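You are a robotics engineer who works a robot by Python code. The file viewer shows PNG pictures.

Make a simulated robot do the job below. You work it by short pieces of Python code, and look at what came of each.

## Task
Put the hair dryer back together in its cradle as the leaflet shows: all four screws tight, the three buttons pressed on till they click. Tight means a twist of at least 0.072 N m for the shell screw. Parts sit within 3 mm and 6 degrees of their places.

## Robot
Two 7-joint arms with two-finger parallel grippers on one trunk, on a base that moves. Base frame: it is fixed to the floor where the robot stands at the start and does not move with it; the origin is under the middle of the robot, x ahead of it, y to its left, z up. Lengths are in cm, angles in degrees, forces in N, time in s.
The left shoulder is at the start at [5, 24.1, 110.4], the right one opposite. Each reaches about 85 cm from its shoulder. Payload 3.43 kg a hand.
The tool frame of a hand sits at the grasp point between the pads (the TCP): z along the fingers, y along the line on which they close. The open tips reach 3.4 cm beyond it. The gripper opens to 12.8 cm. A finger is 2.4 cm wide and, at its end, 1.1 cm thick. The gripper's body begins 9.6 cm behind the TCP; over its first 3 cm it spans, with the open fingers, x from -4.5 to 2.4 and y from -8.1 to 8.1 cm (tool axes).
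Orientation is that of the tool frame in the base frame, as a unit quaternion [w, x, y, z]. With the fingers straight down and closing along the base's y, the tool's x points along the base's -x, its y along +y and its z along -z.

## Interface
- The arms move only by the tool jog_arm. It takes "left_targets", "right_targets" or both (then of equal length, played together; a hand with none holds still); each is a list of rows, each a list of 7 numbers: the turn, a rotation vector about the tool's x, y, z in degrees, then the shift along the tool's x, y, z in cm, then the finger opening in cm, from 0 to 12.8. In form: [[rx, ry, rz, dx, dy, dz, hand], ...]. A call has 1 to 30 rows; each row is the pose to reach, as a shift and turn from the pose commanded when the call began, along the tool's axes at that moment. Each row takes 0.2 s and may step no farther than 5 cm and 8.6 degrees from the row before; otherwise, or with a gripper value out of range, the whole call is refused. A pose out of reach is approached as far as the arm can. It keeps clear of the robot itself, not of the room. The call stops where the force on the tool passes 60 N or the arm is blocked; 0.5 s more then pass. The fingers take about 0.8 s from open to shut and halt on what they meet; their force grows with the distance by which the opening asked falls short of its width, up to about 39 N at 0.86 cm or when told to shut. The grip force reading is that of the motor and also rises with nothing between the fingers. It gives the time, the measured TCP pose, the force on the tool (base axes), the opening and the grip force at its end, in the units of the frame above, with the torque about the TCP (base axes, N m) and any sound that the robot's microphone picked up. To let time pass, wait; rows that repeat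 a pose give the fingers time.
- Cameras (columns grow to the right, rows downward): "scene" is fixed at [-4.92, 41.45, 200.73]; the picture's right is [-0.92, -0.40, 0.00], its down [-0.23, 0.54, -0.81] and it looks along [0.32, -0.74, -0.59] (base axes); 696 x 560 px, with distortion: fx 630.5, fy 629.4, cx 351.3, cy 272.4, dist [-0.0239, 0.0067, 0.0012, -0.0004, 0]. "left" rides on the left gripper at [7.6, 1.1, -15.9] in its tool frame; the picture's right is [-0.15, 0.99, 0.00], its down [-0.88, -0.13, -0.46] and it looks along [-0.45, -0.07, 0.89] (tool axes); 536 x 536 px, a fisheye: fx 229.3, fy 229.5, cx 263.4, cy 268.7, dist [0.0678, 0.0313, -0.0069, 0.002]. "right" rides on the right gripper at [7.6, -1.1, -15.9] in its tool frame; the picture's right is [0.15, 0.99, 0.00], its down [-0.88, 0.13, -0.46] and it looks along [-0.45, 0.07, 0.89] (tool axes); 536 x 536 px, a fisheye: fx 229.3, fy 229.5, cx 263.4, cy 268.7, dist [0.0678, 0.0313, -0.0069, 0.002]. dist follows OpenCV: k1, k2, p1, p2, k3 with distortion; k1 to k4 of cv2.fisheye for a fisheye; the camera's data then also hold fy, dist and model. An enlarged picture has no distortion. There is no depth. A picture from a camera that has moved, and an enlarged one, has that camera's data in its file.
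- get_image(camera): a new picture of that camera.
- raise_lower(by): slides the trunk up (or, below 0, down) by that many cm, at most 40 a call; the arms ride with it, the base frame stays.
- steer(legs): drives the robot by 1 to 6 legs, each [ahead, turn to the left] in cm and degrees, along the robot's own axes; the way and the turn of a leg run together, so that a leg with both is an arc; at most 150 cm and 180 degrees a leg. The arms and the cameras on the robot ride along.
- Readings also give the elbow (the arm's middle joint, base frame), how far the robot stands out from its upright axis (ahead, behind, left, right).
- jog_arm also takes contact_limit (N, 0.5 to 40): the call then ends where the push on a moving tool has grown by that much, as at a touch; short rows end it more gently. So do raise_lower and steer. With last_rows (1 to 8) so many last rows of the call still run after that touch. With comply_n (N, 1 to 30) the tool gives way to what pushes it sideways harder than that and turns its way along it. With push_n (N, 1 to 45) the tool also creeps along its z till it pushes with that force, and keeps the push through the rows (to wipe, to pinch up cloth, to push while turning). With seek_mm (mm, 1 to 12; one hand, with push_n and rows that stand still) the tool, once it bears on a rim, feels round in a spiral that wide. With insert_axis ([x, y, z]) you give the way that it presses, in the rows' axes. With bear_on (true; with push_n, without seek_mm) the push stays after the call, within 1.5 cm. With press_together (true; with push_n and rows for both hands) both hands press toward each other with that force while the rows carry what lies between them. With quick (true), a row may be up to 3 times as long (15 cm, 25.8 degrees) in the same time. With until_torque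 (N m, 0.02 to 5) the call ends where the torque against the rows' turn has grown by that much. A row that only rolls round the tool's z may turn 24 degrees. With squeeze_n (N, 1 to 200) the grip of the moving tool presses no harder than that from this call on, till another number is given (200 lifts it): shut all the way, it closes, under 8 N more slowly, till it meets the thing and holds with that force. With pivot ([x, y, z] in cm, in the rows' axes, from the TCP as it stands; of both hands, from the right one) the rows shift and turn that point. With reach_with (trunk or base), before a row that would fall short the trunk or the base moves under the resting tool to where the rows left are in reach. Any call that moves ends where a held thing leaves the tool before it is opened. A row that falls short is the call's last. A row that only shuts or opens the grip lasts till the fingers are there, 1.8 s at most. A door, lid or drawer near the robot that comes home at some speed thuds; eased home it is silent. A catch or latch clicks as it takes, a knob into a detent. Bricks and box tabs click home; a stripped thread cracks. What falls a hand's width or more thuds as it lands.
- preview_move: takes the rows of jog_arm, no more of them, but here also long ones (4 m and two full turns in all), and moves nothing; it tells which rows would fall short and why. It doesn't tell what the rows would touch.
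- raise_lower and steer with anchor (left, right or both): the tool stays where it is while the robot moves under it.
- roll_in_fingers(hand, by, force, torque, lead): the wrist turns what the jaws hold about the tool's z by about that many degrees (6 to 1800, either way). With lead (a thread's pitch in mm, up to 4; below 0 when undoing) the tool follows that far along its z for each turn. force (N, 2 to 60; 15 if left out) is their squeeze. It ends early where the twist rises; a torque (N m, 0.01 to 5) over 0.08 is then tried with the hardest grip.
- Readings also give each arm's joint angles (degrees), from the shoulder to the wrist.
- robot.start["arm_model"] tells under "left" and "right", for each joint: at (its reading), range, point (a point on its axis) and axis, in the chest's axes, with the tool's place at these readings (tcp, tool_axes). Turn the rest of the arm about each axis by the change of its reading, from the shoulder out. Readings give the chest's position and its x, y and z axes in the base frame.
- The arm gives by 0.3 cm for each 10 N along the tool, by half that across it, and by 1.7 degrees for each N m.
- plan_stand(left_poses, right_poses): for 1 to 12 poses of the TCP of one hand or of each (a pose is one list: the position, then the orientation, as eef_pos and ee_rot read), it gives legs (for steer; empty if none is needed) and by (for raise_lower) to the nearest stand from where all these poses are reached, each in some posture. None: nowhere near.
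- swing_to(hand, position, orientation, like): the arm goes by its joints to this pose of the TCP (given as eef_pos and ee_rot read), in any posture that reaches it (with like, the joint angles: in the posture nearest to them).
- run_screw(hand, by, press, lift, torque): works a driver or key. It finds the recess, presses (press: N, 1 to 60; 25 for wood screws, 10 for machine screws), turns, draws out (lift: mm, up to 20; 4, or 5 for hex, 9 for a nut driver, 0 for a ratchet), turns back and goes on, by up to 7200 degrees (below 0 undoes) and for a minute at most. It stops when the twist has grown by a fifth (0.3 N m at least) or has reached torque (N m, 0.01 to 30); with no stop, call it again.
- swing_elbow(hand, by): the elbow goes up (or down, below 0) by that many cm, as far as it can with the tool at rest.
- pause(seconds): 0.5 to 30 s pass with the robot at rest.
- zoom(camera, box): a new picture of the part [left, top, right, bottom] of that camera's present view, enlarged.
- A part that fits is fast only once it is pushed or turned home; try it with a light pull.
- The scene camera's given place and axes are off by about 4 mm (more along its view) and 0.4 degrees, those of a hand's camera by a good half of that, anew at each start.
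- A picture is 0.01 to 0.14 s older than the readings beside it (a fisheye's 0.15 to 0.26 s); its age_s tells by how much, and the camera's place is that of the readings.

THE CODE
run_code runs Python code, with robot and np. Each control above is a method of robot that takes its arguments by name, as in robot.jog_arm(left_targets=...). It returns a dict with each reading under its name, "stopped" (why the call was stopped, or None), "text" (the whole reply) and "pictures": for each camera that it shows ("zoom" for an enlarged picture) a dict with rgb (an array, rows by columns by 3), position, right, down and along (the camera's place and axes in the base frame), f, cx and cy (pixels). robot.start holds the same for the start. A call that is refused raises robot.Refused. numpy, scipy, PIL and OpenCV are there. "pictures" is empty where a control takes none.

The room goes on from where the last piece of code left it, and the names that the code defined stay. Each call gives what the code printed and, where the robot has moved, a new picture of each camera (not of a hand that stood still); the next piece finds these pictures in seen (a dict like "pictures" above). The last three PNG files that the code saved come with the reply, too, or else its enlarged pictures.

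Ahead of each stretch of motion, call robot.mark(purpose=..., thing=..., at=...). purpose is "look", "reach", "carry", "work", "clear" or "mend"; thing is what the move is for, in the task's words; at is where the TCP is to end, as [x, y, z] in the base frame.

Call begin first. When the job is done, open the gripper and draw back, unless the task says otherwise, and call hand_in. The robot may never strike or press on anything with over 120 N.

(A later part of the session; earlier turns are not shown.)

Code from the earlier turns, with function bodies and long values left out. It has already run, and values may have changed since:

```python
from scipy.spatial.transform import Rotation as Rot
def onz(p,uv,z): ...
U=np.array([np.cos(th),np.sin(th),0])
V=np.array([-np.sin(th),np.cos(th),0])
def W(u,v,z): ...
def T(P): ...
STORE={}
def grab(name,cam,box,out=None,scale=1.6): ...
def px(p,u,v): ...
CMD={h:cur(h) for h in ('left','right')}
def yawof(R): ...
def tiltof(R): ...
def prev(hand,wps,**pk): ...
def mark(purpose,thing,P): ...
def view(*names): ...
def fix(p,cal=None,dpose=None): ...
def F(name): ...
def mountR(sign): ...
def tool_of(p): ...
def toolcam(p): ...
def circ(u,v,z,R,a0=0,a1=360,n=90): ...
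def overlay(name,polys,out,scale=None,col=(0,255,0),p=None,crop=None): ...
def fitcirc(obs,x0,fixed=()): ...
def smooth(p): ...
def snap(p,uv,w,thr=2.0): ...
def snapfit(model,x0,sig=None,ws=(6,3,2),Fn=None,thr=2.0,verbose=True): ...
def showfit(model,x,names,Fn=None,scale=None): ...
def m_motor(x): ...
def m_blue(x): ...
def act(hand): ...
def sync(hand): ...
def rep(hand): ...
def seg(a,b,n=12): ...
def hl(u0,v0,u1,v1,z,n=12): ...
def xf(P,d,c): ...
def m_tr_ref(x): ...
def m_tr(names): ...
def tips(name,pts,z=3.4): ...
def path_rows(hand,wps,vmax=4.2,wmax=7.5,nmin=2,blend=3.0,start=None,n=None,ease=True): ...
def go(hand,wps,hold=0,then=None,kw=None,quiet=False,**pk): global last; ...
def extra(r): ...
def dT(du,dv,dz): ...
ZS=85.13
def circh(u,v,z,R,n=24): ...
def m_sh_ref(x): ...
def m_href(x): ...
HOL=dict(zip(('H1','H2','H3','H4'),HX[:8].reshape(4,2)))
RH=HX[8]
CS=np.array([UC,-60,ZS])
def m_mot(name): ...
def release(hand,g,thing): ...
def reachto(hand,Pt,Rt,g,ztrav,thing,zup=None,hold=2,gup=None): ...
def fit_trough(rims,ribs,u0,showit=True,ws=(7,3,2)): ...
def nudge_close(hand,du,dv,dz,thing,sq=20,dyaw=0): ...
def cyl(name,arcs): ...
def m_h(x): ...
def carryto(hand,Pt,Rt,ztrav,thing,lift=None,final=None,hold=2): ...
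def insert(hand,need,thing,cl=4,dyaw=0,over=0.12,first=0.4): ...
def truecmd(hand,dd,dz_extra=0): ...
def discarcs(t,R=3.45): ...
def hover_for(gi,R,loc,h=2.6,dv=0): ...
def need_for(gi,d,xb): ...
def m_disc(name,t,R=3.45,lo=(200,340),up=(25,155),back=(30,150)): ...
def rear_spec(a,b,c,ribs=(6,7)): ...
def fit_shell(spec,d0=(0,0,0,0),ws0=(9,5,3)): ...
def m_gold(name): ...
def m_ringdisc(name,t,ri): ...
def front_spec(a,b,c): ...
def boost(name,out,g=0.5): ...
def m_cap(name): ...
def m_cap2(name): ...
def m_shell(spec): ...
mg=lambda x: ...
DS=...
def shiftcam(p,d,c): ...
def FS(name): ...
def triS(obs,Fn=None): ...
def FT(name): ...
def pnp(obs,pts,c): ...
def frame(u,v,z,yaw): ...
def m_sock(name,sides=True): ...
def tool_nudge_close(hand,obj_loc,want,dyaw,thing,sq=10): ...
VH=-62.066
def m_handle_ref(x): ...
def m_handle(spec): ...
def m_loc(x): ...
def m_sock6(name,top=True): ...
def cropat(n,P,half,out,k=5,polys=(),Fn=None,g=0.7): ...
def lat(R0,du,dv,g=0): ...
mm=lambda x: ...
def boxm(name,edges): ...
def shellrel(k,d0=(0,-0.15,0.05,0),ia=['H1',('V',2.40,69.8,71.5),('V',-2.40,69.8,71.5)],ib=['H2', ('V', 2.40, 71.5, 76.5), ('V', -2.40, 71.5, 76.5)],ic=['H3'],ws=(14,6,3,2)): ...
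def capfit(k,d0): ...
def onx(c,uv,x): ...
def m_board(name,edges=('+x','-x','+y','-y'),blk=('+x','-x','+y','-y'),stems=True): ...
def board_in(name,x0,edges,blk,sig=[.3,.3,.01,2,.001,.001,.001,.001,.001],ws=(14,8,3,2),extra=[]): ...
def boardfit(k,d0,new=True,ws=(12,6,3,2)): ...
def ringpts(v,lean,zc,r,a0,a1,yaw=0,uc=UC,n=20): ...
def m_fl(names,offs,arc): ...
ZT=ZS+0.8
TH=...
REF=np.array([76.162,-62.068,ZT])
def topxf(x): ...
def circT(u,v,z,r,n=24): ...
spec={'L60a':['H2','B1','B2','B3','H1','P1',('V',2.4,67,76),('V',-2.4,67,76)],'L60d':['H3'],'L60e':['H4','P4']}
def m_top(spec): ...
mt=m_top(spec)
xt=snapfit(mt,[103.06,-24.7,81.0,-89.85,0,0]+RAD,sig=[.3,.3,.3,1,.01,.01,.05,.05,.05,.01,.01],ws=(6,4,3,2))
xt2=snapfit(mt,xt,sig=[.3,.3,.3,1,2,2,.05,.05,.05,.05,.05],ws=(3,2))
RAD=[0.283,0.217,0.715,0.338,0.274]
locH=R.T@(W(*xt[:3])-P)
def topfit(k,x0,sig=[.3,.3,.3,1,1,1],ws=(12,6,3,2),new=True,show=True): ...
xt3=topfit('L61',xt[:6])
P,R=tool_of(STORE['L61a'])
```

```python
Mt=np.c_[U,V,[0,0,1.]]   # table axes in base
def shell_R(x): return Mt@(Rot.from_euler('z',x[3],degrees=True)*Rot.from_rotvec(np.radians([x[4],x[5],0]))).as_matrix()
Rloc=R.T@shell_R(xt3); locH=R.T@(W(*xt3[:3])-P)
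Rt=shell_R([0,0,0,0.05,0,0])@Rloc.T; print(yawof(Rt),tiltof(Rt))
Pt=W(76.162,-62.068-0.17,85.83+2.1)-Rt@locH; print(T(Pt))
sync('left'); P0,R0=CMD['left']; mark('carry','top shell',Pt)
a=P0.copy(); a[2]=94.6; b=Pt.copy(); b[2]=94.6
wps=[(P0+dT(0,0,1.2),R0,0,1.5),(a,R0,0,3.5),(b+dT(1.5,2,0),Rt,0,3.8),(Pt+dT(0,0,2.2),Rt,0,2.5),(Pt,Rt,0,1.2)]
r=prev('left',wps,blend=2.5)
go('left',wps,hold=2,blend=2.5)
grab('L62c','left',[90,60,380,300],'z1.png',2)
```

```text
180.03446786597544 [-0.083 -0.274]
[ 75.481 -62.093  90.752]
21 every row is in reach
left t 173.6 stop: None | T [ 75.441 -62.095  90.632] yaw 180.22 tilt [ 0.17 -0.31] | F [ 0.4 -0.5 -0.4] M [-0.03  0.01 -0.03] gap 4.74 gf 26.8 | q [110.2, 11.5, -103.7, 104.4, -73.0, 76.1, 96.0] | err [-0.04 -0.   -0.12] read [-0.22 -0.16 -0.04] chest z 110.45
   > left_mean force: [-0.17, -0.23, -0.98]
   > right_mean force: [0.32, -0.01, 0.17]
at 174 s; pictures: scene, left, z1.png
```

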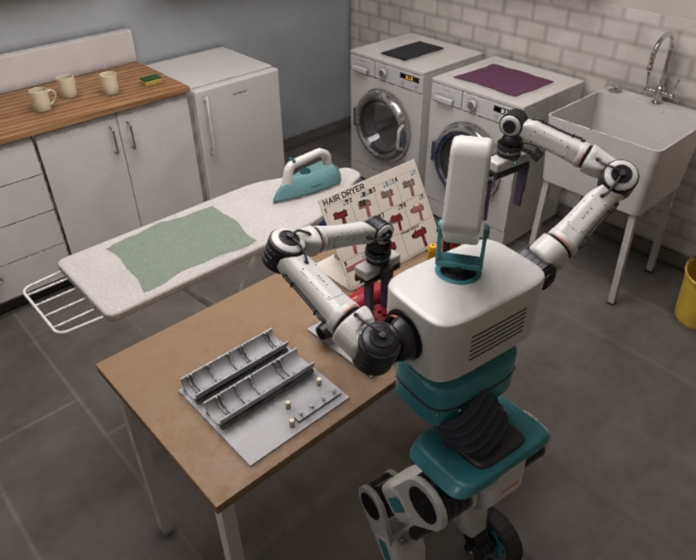

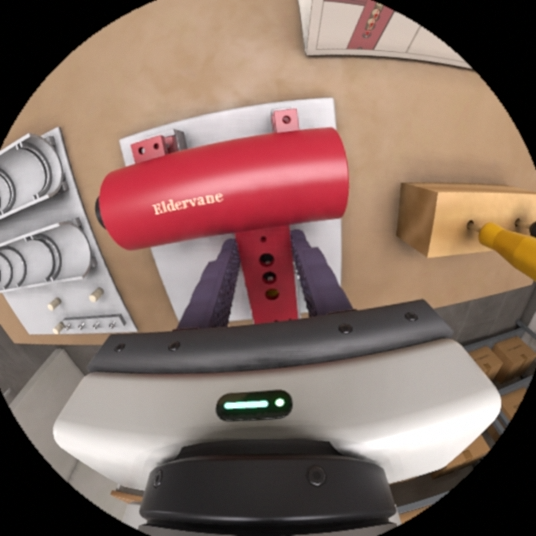

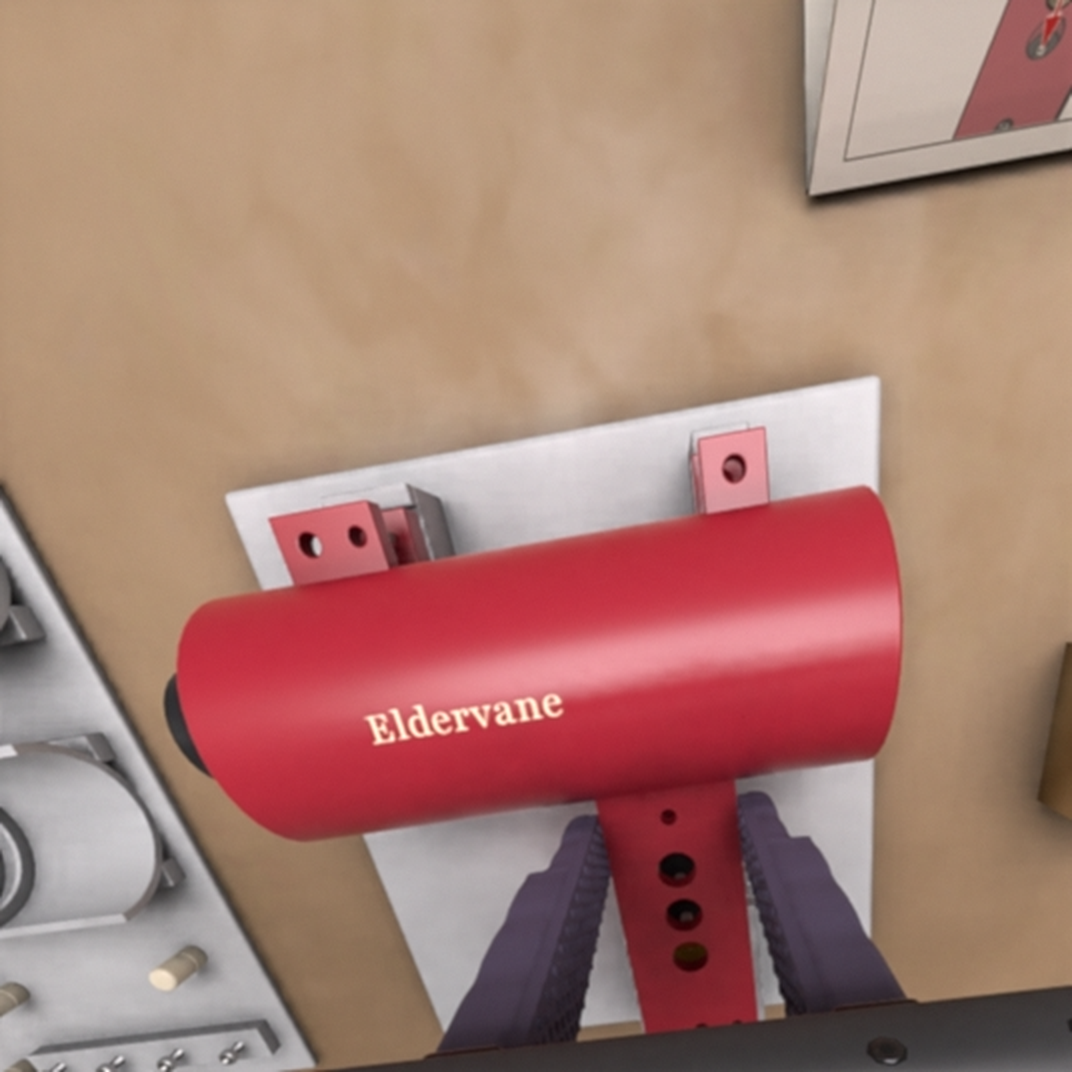

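```python
DS['L37']=np.array((0.016,-0.199,-0.02,0.051)); DS['L47']=np.array((0,-0.004,0.022,0.111)); DS['L54']=np.array((0.025,-0.19,-0.043,0.009)); DS['L56']=np.array((0.039,-0.132,-0.046,-0.01)); DS['L57']=np.array((-0.006,-0.138,0.198,0.047))
print(triS([('L58d',697,125),('L54c',660,260),('L47c',650,194),('L37c',812*0.8,17*0.8)]) )
for n,p_ in [('L58d',(697,125)),('L58e',(402,293)),('L58f',(962,575)),('L58c',(277,1040))]: print(T(onz(FS(n),px(STORE[n],*p_),80.8)))
view('L57c','L58g','L54c')
```

```text
(array([ 85.55, -68.39,  87.91]), array([1.14, 0.67, 0.78, 2.12]))
[ 88.456 -71.359  80.8  ]
[ 88.567 -47.28   80.8  ]
[ 61.863 -71.267  80.8  ]
[ 61.939 -47.182  80.8  ]
at 174 s; pictures: z1.png, z2.png, z3.png
```

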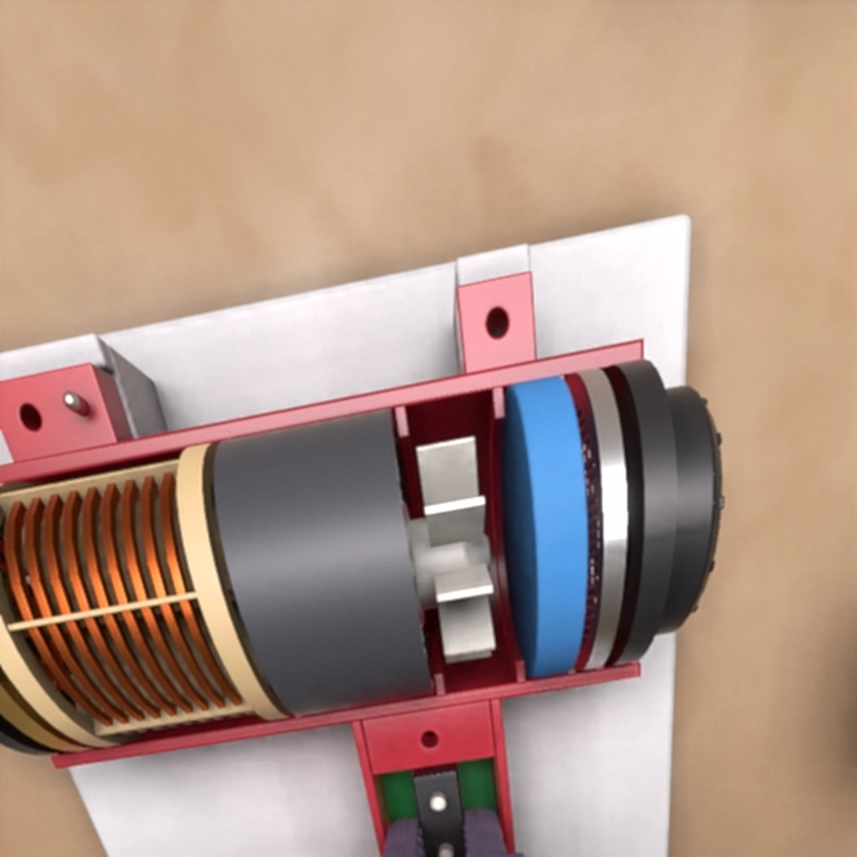

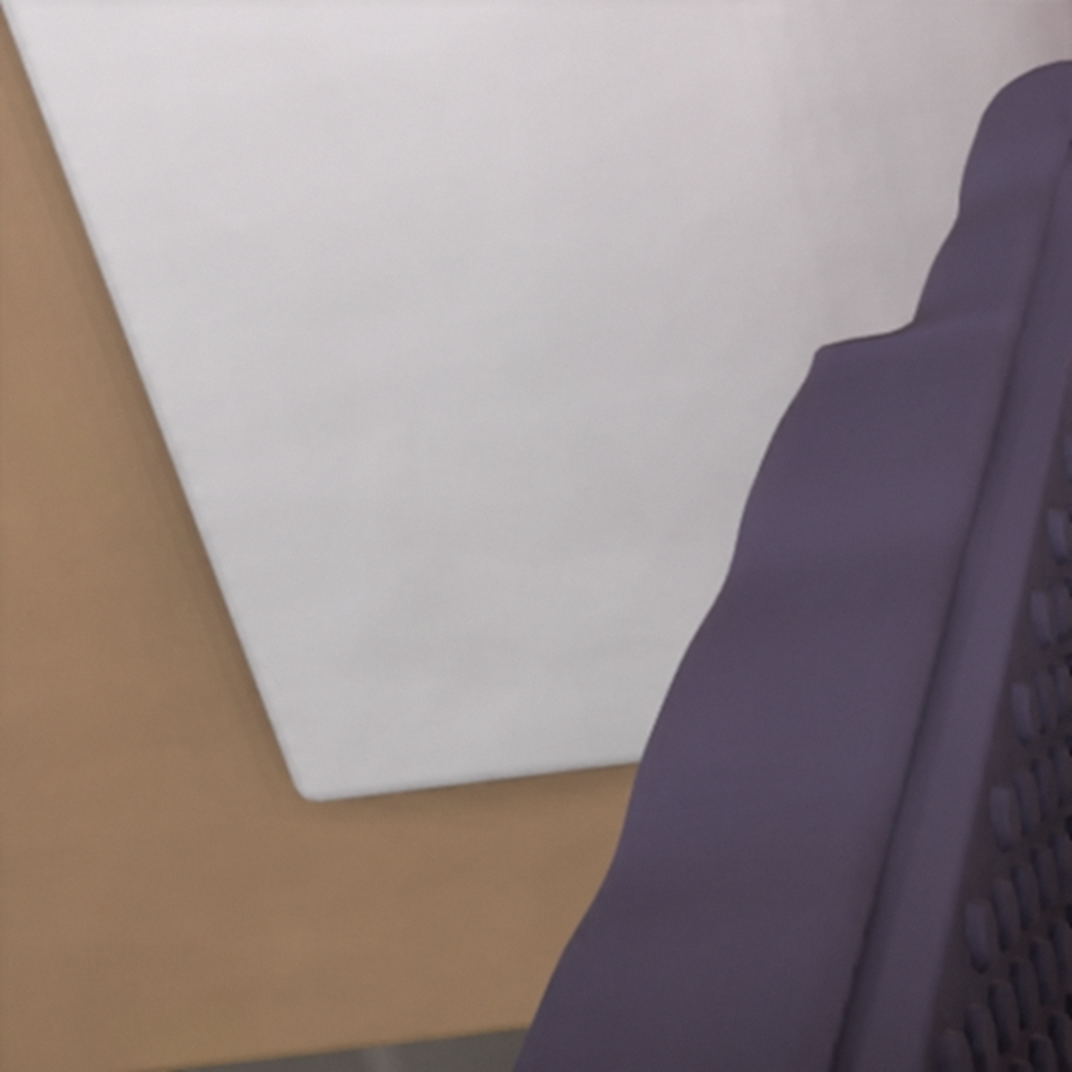

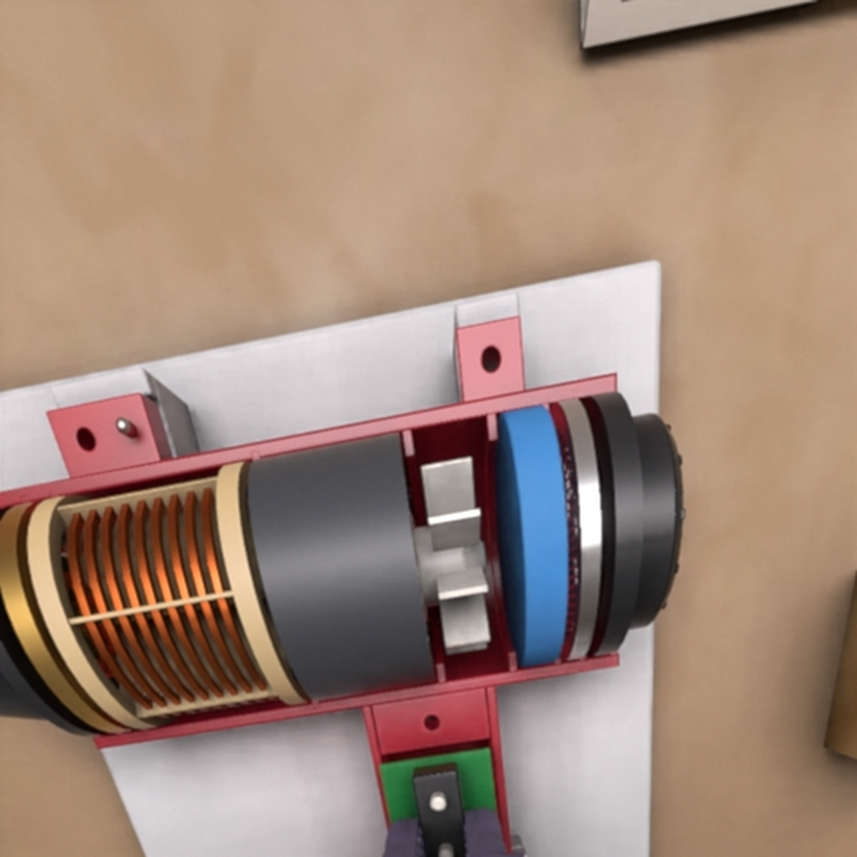

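```python
PC=np.array([75.2,-59.3,80.8])
def plate_edges(pp,items):
    uf,un,vl,vr,zp,psi=pp; L=[]
    for it in items:
        k,a,b=it
        Q={'f':lambda:hl(uf,a,uf,b,zp),'n':lambda:hl(un,a,un,b,zp),'l':lambda:hl(a,vl,b,vl,zp),'r':lambda:hl(a,vr,b,vr,zp)}[k]()
        L.append(xf(Q,(0,0,0,psi),PC))
    return L
def six(P,d,c=None):
    c=np.array([77,-60,85.]) if c is None else c
    Q=(T(P)-c)@Rot.from_rotvec(np.radians([d[4],d[5],d[3]])).as_matrix().T+c+np.array(d[:3])
    return Q[:,:1]*U+Q[:,1:2]*V+Q[:,2:]*np.array([0,0,1.])
groups={'L37':{'L37a':(['H1'],[]),'L37b':(['H2'],[('r',63,78),('l',62.5,65),('n',-70.8,-67),('n',-55,-48)]),'L37c':(['H3'],[('f',-70.8,-67.5),('f',-63,-59),('r',86,88)])},
 'L47':{'L47a':(['H1'],[]),'L47b':(['H2'],[('r',63,78)]),'L47c':(['H3','H4'],[('f',-70.8,-67.5),('f',-63,-58),('r',85.5,88)])},
 'L54':{'L54b':(['H2'],[('r',68,77)]),'L54c':(['H3','H4'],[('f',-70.8,-67.5),('f',-63,-57),('r',85,88),('l',73,75)])},
 'L57':{'L57b':(['H2'],[('r',68,76)]),'L57c':(['H3','H4'],[('f',-70.8,-67.5),('f',-63,-57),('r',86,88),('l',73,75)])},
 'L58':{'L58a':(['H2'],[]),'L58d':(['H3'],[('f',-70.8,-60),('r',84.5,88),('r',73.5,76)]),'L58e':(['H4'],[('f',-58,-47.8),('l',85.5,88),('l',74.8,75.8)]),'L58f':(['H1'],[('r',62.5,70),('n',-70.8,-69.3)]),'L58g':([],[('l',62.5,71),('n',-53,-47.8)])}}
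gk=list(groups)
def mj(x):
    pp=x[:6]; L=[]
    for i,g in enumerate(gk):
        d=x[6+6*i:12+6*i]
        for n,(hs,pe) in groups[g].items():
            for h in hs: L.append((n,six(circh(*HOL[h],ZS,RH),d)))
            for Q in plate_edges(pp,pe): L.append((n,six(Q,d)))
    return L
x0=[88.5,61.9,-47.23,-71.31,80.8,-0.1]; sg=[.3,.3,.3,.3,.3,.3]
for g in gk:
    dd=DS[g]; c=np.array([77,-60,85.]); off=T(xf(W(*c)[None],dd,CS)[0])-c
    x0+=list(off)+[dd[3],0,0]; sg+=[.2,.2,.2,.2,.1,.1]
xj=snapfit(mj,x0,sig=sg,ws=(8,4,3,2)); print(xj[:6]); print(xj[6:].reshape(-1,6))
showfit(mj,xj,['L58d','L57c','L37b'])
```

```text
fit [ 88.442  62.05  -47.353 -71.252  81.112  -0.152   0.017  -0.204  -0.012   0.057   0.107   0.008  -0.009  -0.011   0.036   0.11    0.091  -0.074   0.026
  -0.186  -0.029   0.009   0.084  -0.014  -0.004  -0.138   0.213   0.057   0.001   0.045  -0.023  -0.178   0.481   0.158   0.151  -0.014] | per edge (n,mean,sd): 24/-0.5/0.3 24/-0.3/0.2 12/-0.0/0.1 8/-0.0/0.0 12/-0.2/0.0 12/0.1/0.0 24/0.2/0.1 12/0.1/0.1 12/-0.1/0.0 10/-0.0/0.1 24/-0.0/0.4 24/-0.3/0.1 12/0.0/0.0 24/0.1/0.1 24/0.2/0.4 12/-0.1/0.0 12/-0.0/0.1 12/0.1/0.1 24/0.0/0.2 12/-0.1/0.0 24/0.0/0.1 24/0.3/0.2 12/-0.1/0.0 12/-0.0/0.1 12/0.2/0.1 12/-0.0/0.0 24/0.1/0.1 12/-0.1/0.0 24/-0.1/0.1 24/0.3/0.3 12/-0.1/0.0 12/0.0/0.0 12/0.2/0.1 12/-0.1/0.0 24/-0.9/0.6 24/-0.7/0.3 11/-0.0/0.1 12/-0.3/0.1 6/-0.0/0.0 24/-0.2/0.3 12/0.1/0.1 12/-0.0/0.0 1/0.1/0.0 24/0.3/0.3 12/0.3/0.1 12/0.0/0.1 12/0.0/0.0 9/0.0/0.1
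[ 88.442  62.05  -47.353 -71.252  81.112  -0.152]
[[ 0.017 -0.204 -0.012  0.057  0.107  0.008]
 [-0.009 -0.011  0.036  0.11   0.091 -0.074]
 [ 0.026 -0.186 -0.029  0.009  0.084 -0.014]
 [-0.004 -0.138  0.213  0.057  0.001  0.045]
 [-0.023 -0.178  0.481  0.158  0.151 -0.014]]
at 174 s; pictures: z1.png, z2.png, z3.png
```

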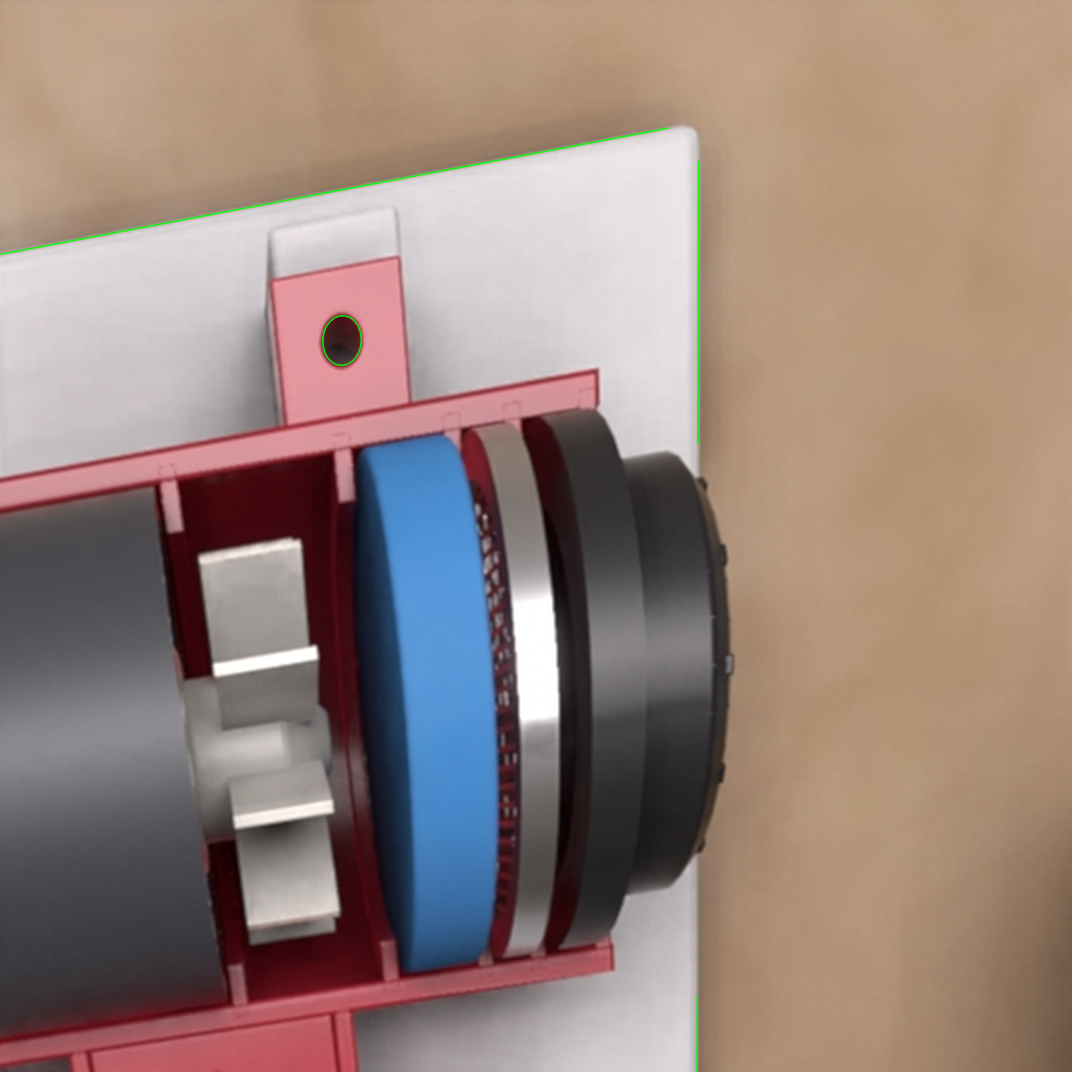

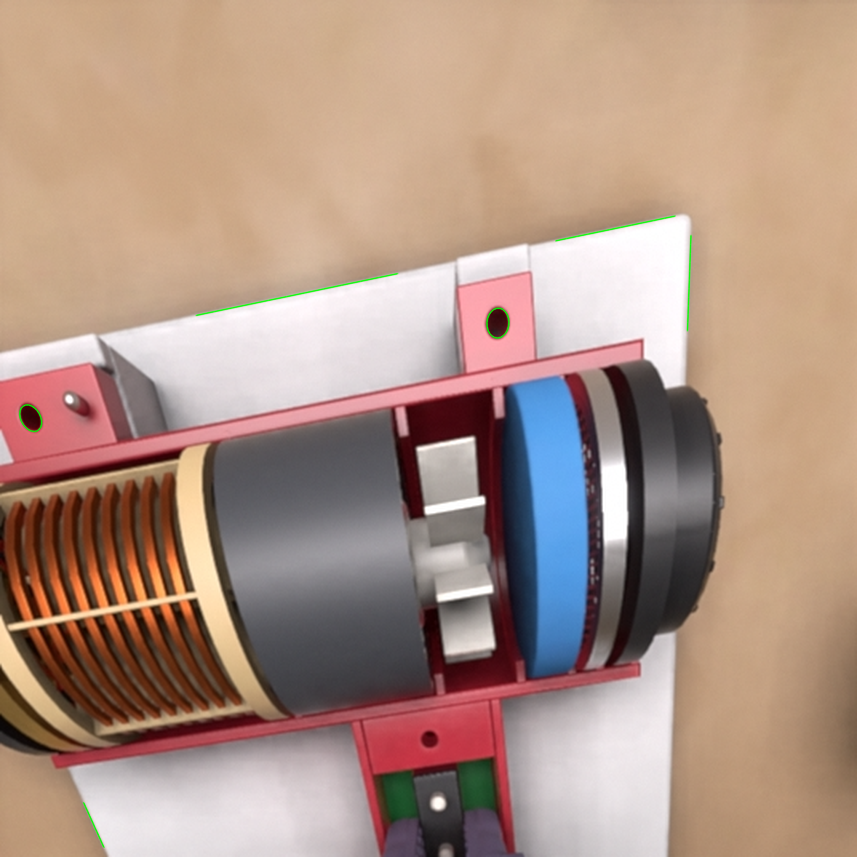

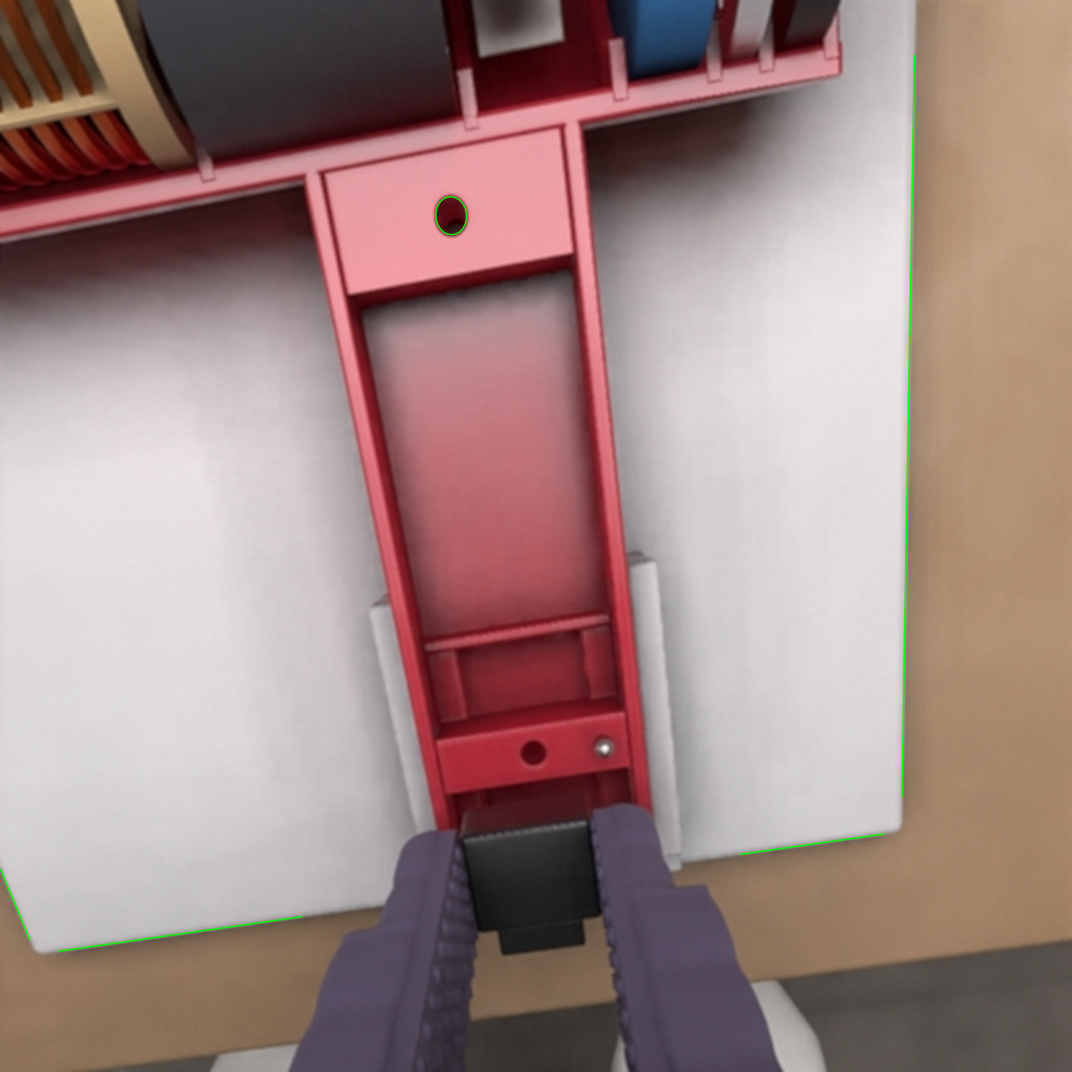

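```python
PP=xj[:6].copy(); C6=np.array([77,-60,85.])
def six_inv(P,d):
    Q=(T(P)-C6-np.array(d[:3]))@Rot.from_rotvec(np.radians([d[4],d[5],d[3]])).as_matrix()+C6
    return Q
def toprel(k,d0,show=True):
    P,R=act('left'); c=T(P+R@locH); Rs=Mt.T@R@Rloc; yw=np.degrees(np.arctan2(Rs[1,0],Rs[0,0])); tv=Rot.from_matrix(Rot.from_euler('z',-yw,degrees=True).as_matrix()@Rs).as_rotvec(degrees=True)
    x=topfit(k,list(c)+[yw,tv[0],tv[1]],show=False,ws=(8,4,3,2))
    grab(k+'p','left',[240,85,365,210],None,2); grab(k+'q','left',[95,105,215,225],None,2); grab(k+'r','left',[290,205,370,315],None,2); grab(k+'s','left',[130,235,215,325],None,2)
    it={k+'p':[('f',-70.8,-67.8),('f',-63,-60),('r',85.5,88)],k+'q':[('f',-59.5,-57.5),('f',-50.2,-47.8),('l',86,88)],k+'r':[('r',66.5,75)],k+'s':[('l',64.5,74)]}
    mp=lambda d:[(n,six(Q,d)) for n in it for Q in plate_edges(PP,it[n])]
    d=snapfit(mp,d0,sig=[.3,.3,.3,.3,.1,.1],ws=(12,6,3,2))
    f=topxf(x); out={}
    for h in ('P1','H2','H3','P4'):
        nom=np.array([TH[h][0],TH[h][1],ZT-0.7]); out[h]=six_inv(f(nom),d)[0]-np.array([TH[h][0],TH[h][1],ZS]); print(h,out[h].round(3))
    print('yaw rel',x[3]-d[3],'tilt rel',x[4]-d[4],x[5]-d[5])
    P,R=tool_of(STORE[k+'a']); print('loc H2',R.T@(W(*x[:3])-P))
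    if show:
        low=[six(circh(*HOL[h],ZS,RH),d) for h in ('H3','H4','H2')]+[six(W(*s,85.31)[None],d) for s in [(74.07,-62.07),(72.175,-62.078),(70.267,-62.08)]]
        for i,n in enumerate([k+'p',k+'q']): overlay(n,[Q for m_,Q in mp(d) if m_==n]+low,'z%d.png'%(i+1))
        overlay(k+'a',low[2:],'z3.png')
    return x,d,out
xt4,d6,out=toprel('L62',[0,-0.15,0,0.05,0.08,0])
```

```text
fit [ 76.141 -62.242  87.82    0.21   -0.191  -0.28 ] | per edge (n,mean,sd): 24/-0.1/0.3 24/0.0/0.1 24/0.1/0.2 24/0.0/0.2 24/-0.1/0.2 20/0.1/0.7 24/-0.0/0.6
fit [ 0.118 -0.111  0.083  0.06   0.053 -0.011] | per edge (n,mean,sd): 12/-0.2/0.0 9/0.1/0.1 12/-0.0/0.1 11/0.2/0.1 12/-0.1/0.1 12/-0.0/0.0 12/0.0/0.1 12/0.0/0.0
P1 [-0.134 -0.088  1.871]
H2 [-0.138 -0.062  1.909]
H3 [-0.129 -0.037  1.967]
P4 [-0.157 -0.037  1.922]
yaw rel 0.1502527945830111 tilt rel -0.24340973321547266 -0.26878315323540214
loc H2 [0.691 0.134 2.815]
at 174 s; pictures: z1.png, z2.png, z3.png
```

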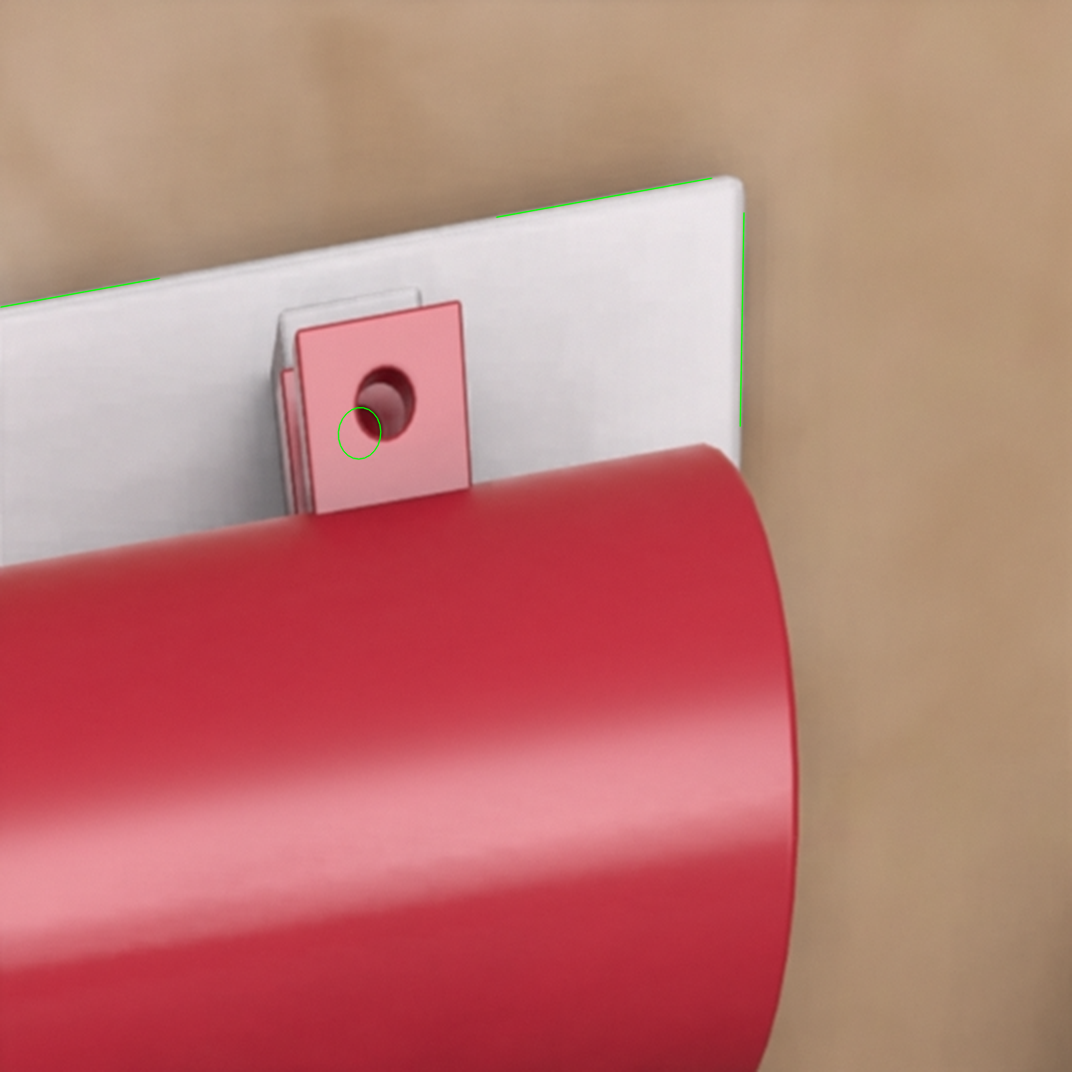

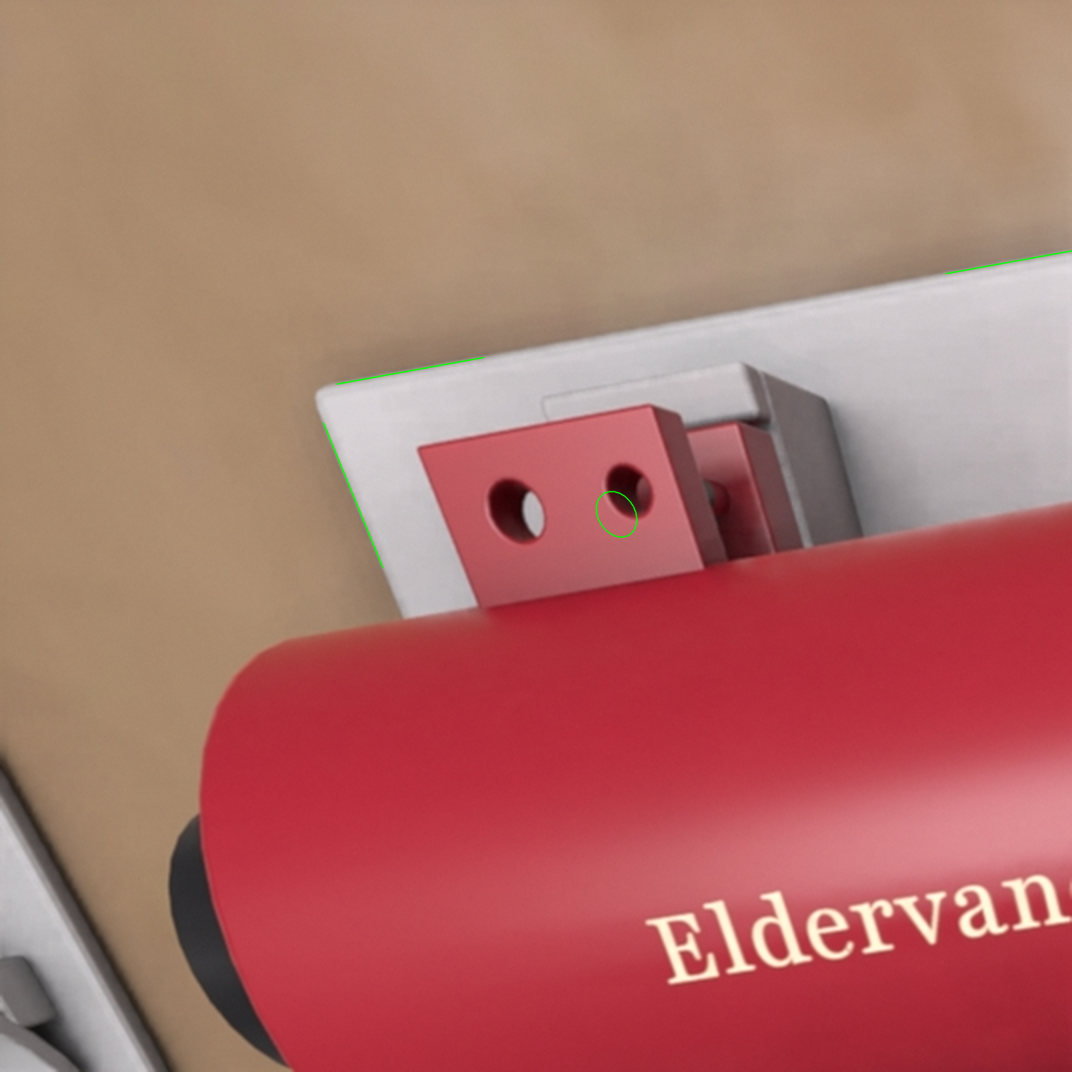

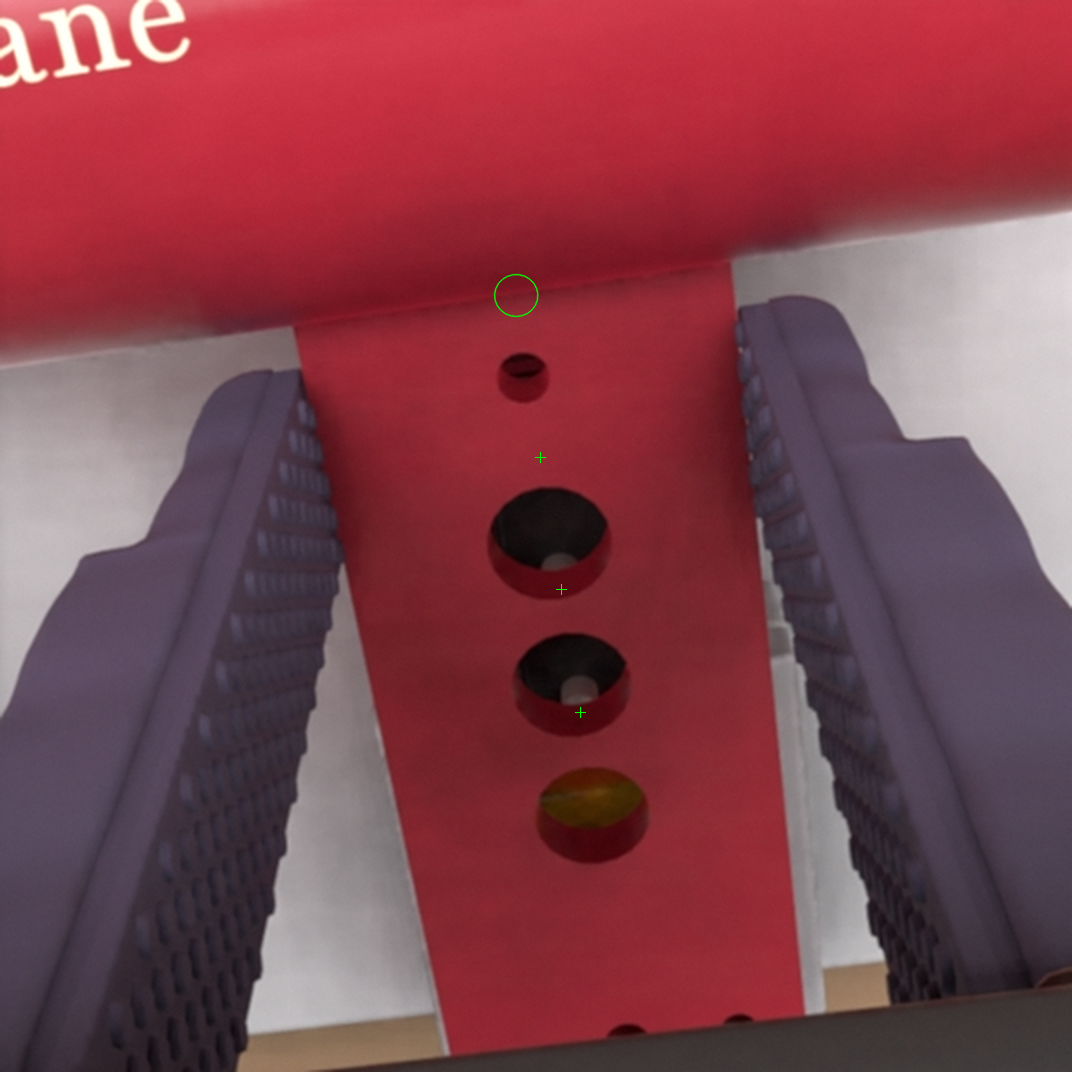

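```python
def top_move(du,dv,dz,rot=(0,0,0)):
    P0,R0=sync('left'); piv=P0+R0@locH; dR=Rot.from_rotvec(Mt@np.radians(rot)).as_matrix()
    R1=dR@R0; return piv+dT(du,dv,dz)-R1@locH,R1
P1,R1=top_move(0.11,0.04,-0.3,(0.15,0.15,-0.1)); P2=P1+dT(0,0,-0.95); mark('carry','top shell',P2+dT(0,0,-0.65))
go('left',[(P1,R1,0,0.25),(P2,R1,0,0.35)],hold=2,blend=0.3,kw=dict(contact_limit=3))
xt4,d6,out=toprel('L63',d6)
```

```text
left t 175.6 stop: None | T [ 75.486 -62.108  89.324] yaw 180.15 tilt [ 0.3  -0.32] | F [ 0.6 -0.8 -0.1] M [-0.06  0.02  0.01] gap 4.74 gf 26.6 | q [109.0, 11.5, -104.9, 104.8, -74.6, 74.9, 96.3] | err [-0.07 -0.05 -0.06] read [-0.2   0.1  -0.16] chest z 110.45
   > left_mean force: [-0.55, -0.74, 0.11]
   > right_mean force: [-0.17, -0.47, 0.09]
fit [ 76.193 -62.258  86.514   0.142  -0.17   -0.388] | per edge (n,mean,sd): 24/-0.2/0.2 24/-0.1/0.2 24/-0.0/0.2 24/0.1/0.2 24/-0.1/0.2 16/0.1/0.6 17/0.3/0.2
fit [ 0.079 -0.237  0.091 -0.049  0.097 -0.232] | per edge (n,mean,sd): 12/-0.1/0.1 8/0.0/0.1 12/0.0/0.1 11/0.2/0.2 12/-0.1/0.1 12/0.0/0.1 12/0.0/0.1 12/0.0/0.1
P1 [-0.033  0.014  0.581]
H2 [-0.038  0.046  0.599]
H3 [-0.027  0.078  0.64 ]
P4 [-0.063  0.078  0.591]
yaw rel 0.19127602137882435 tilt rel -0.2672582585865567 -0.15618978636251662
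loc H2 [0.692 0.136 2.815]
at 176 s; pictures: scene, left, z1.png, z2.png, z3.png
```

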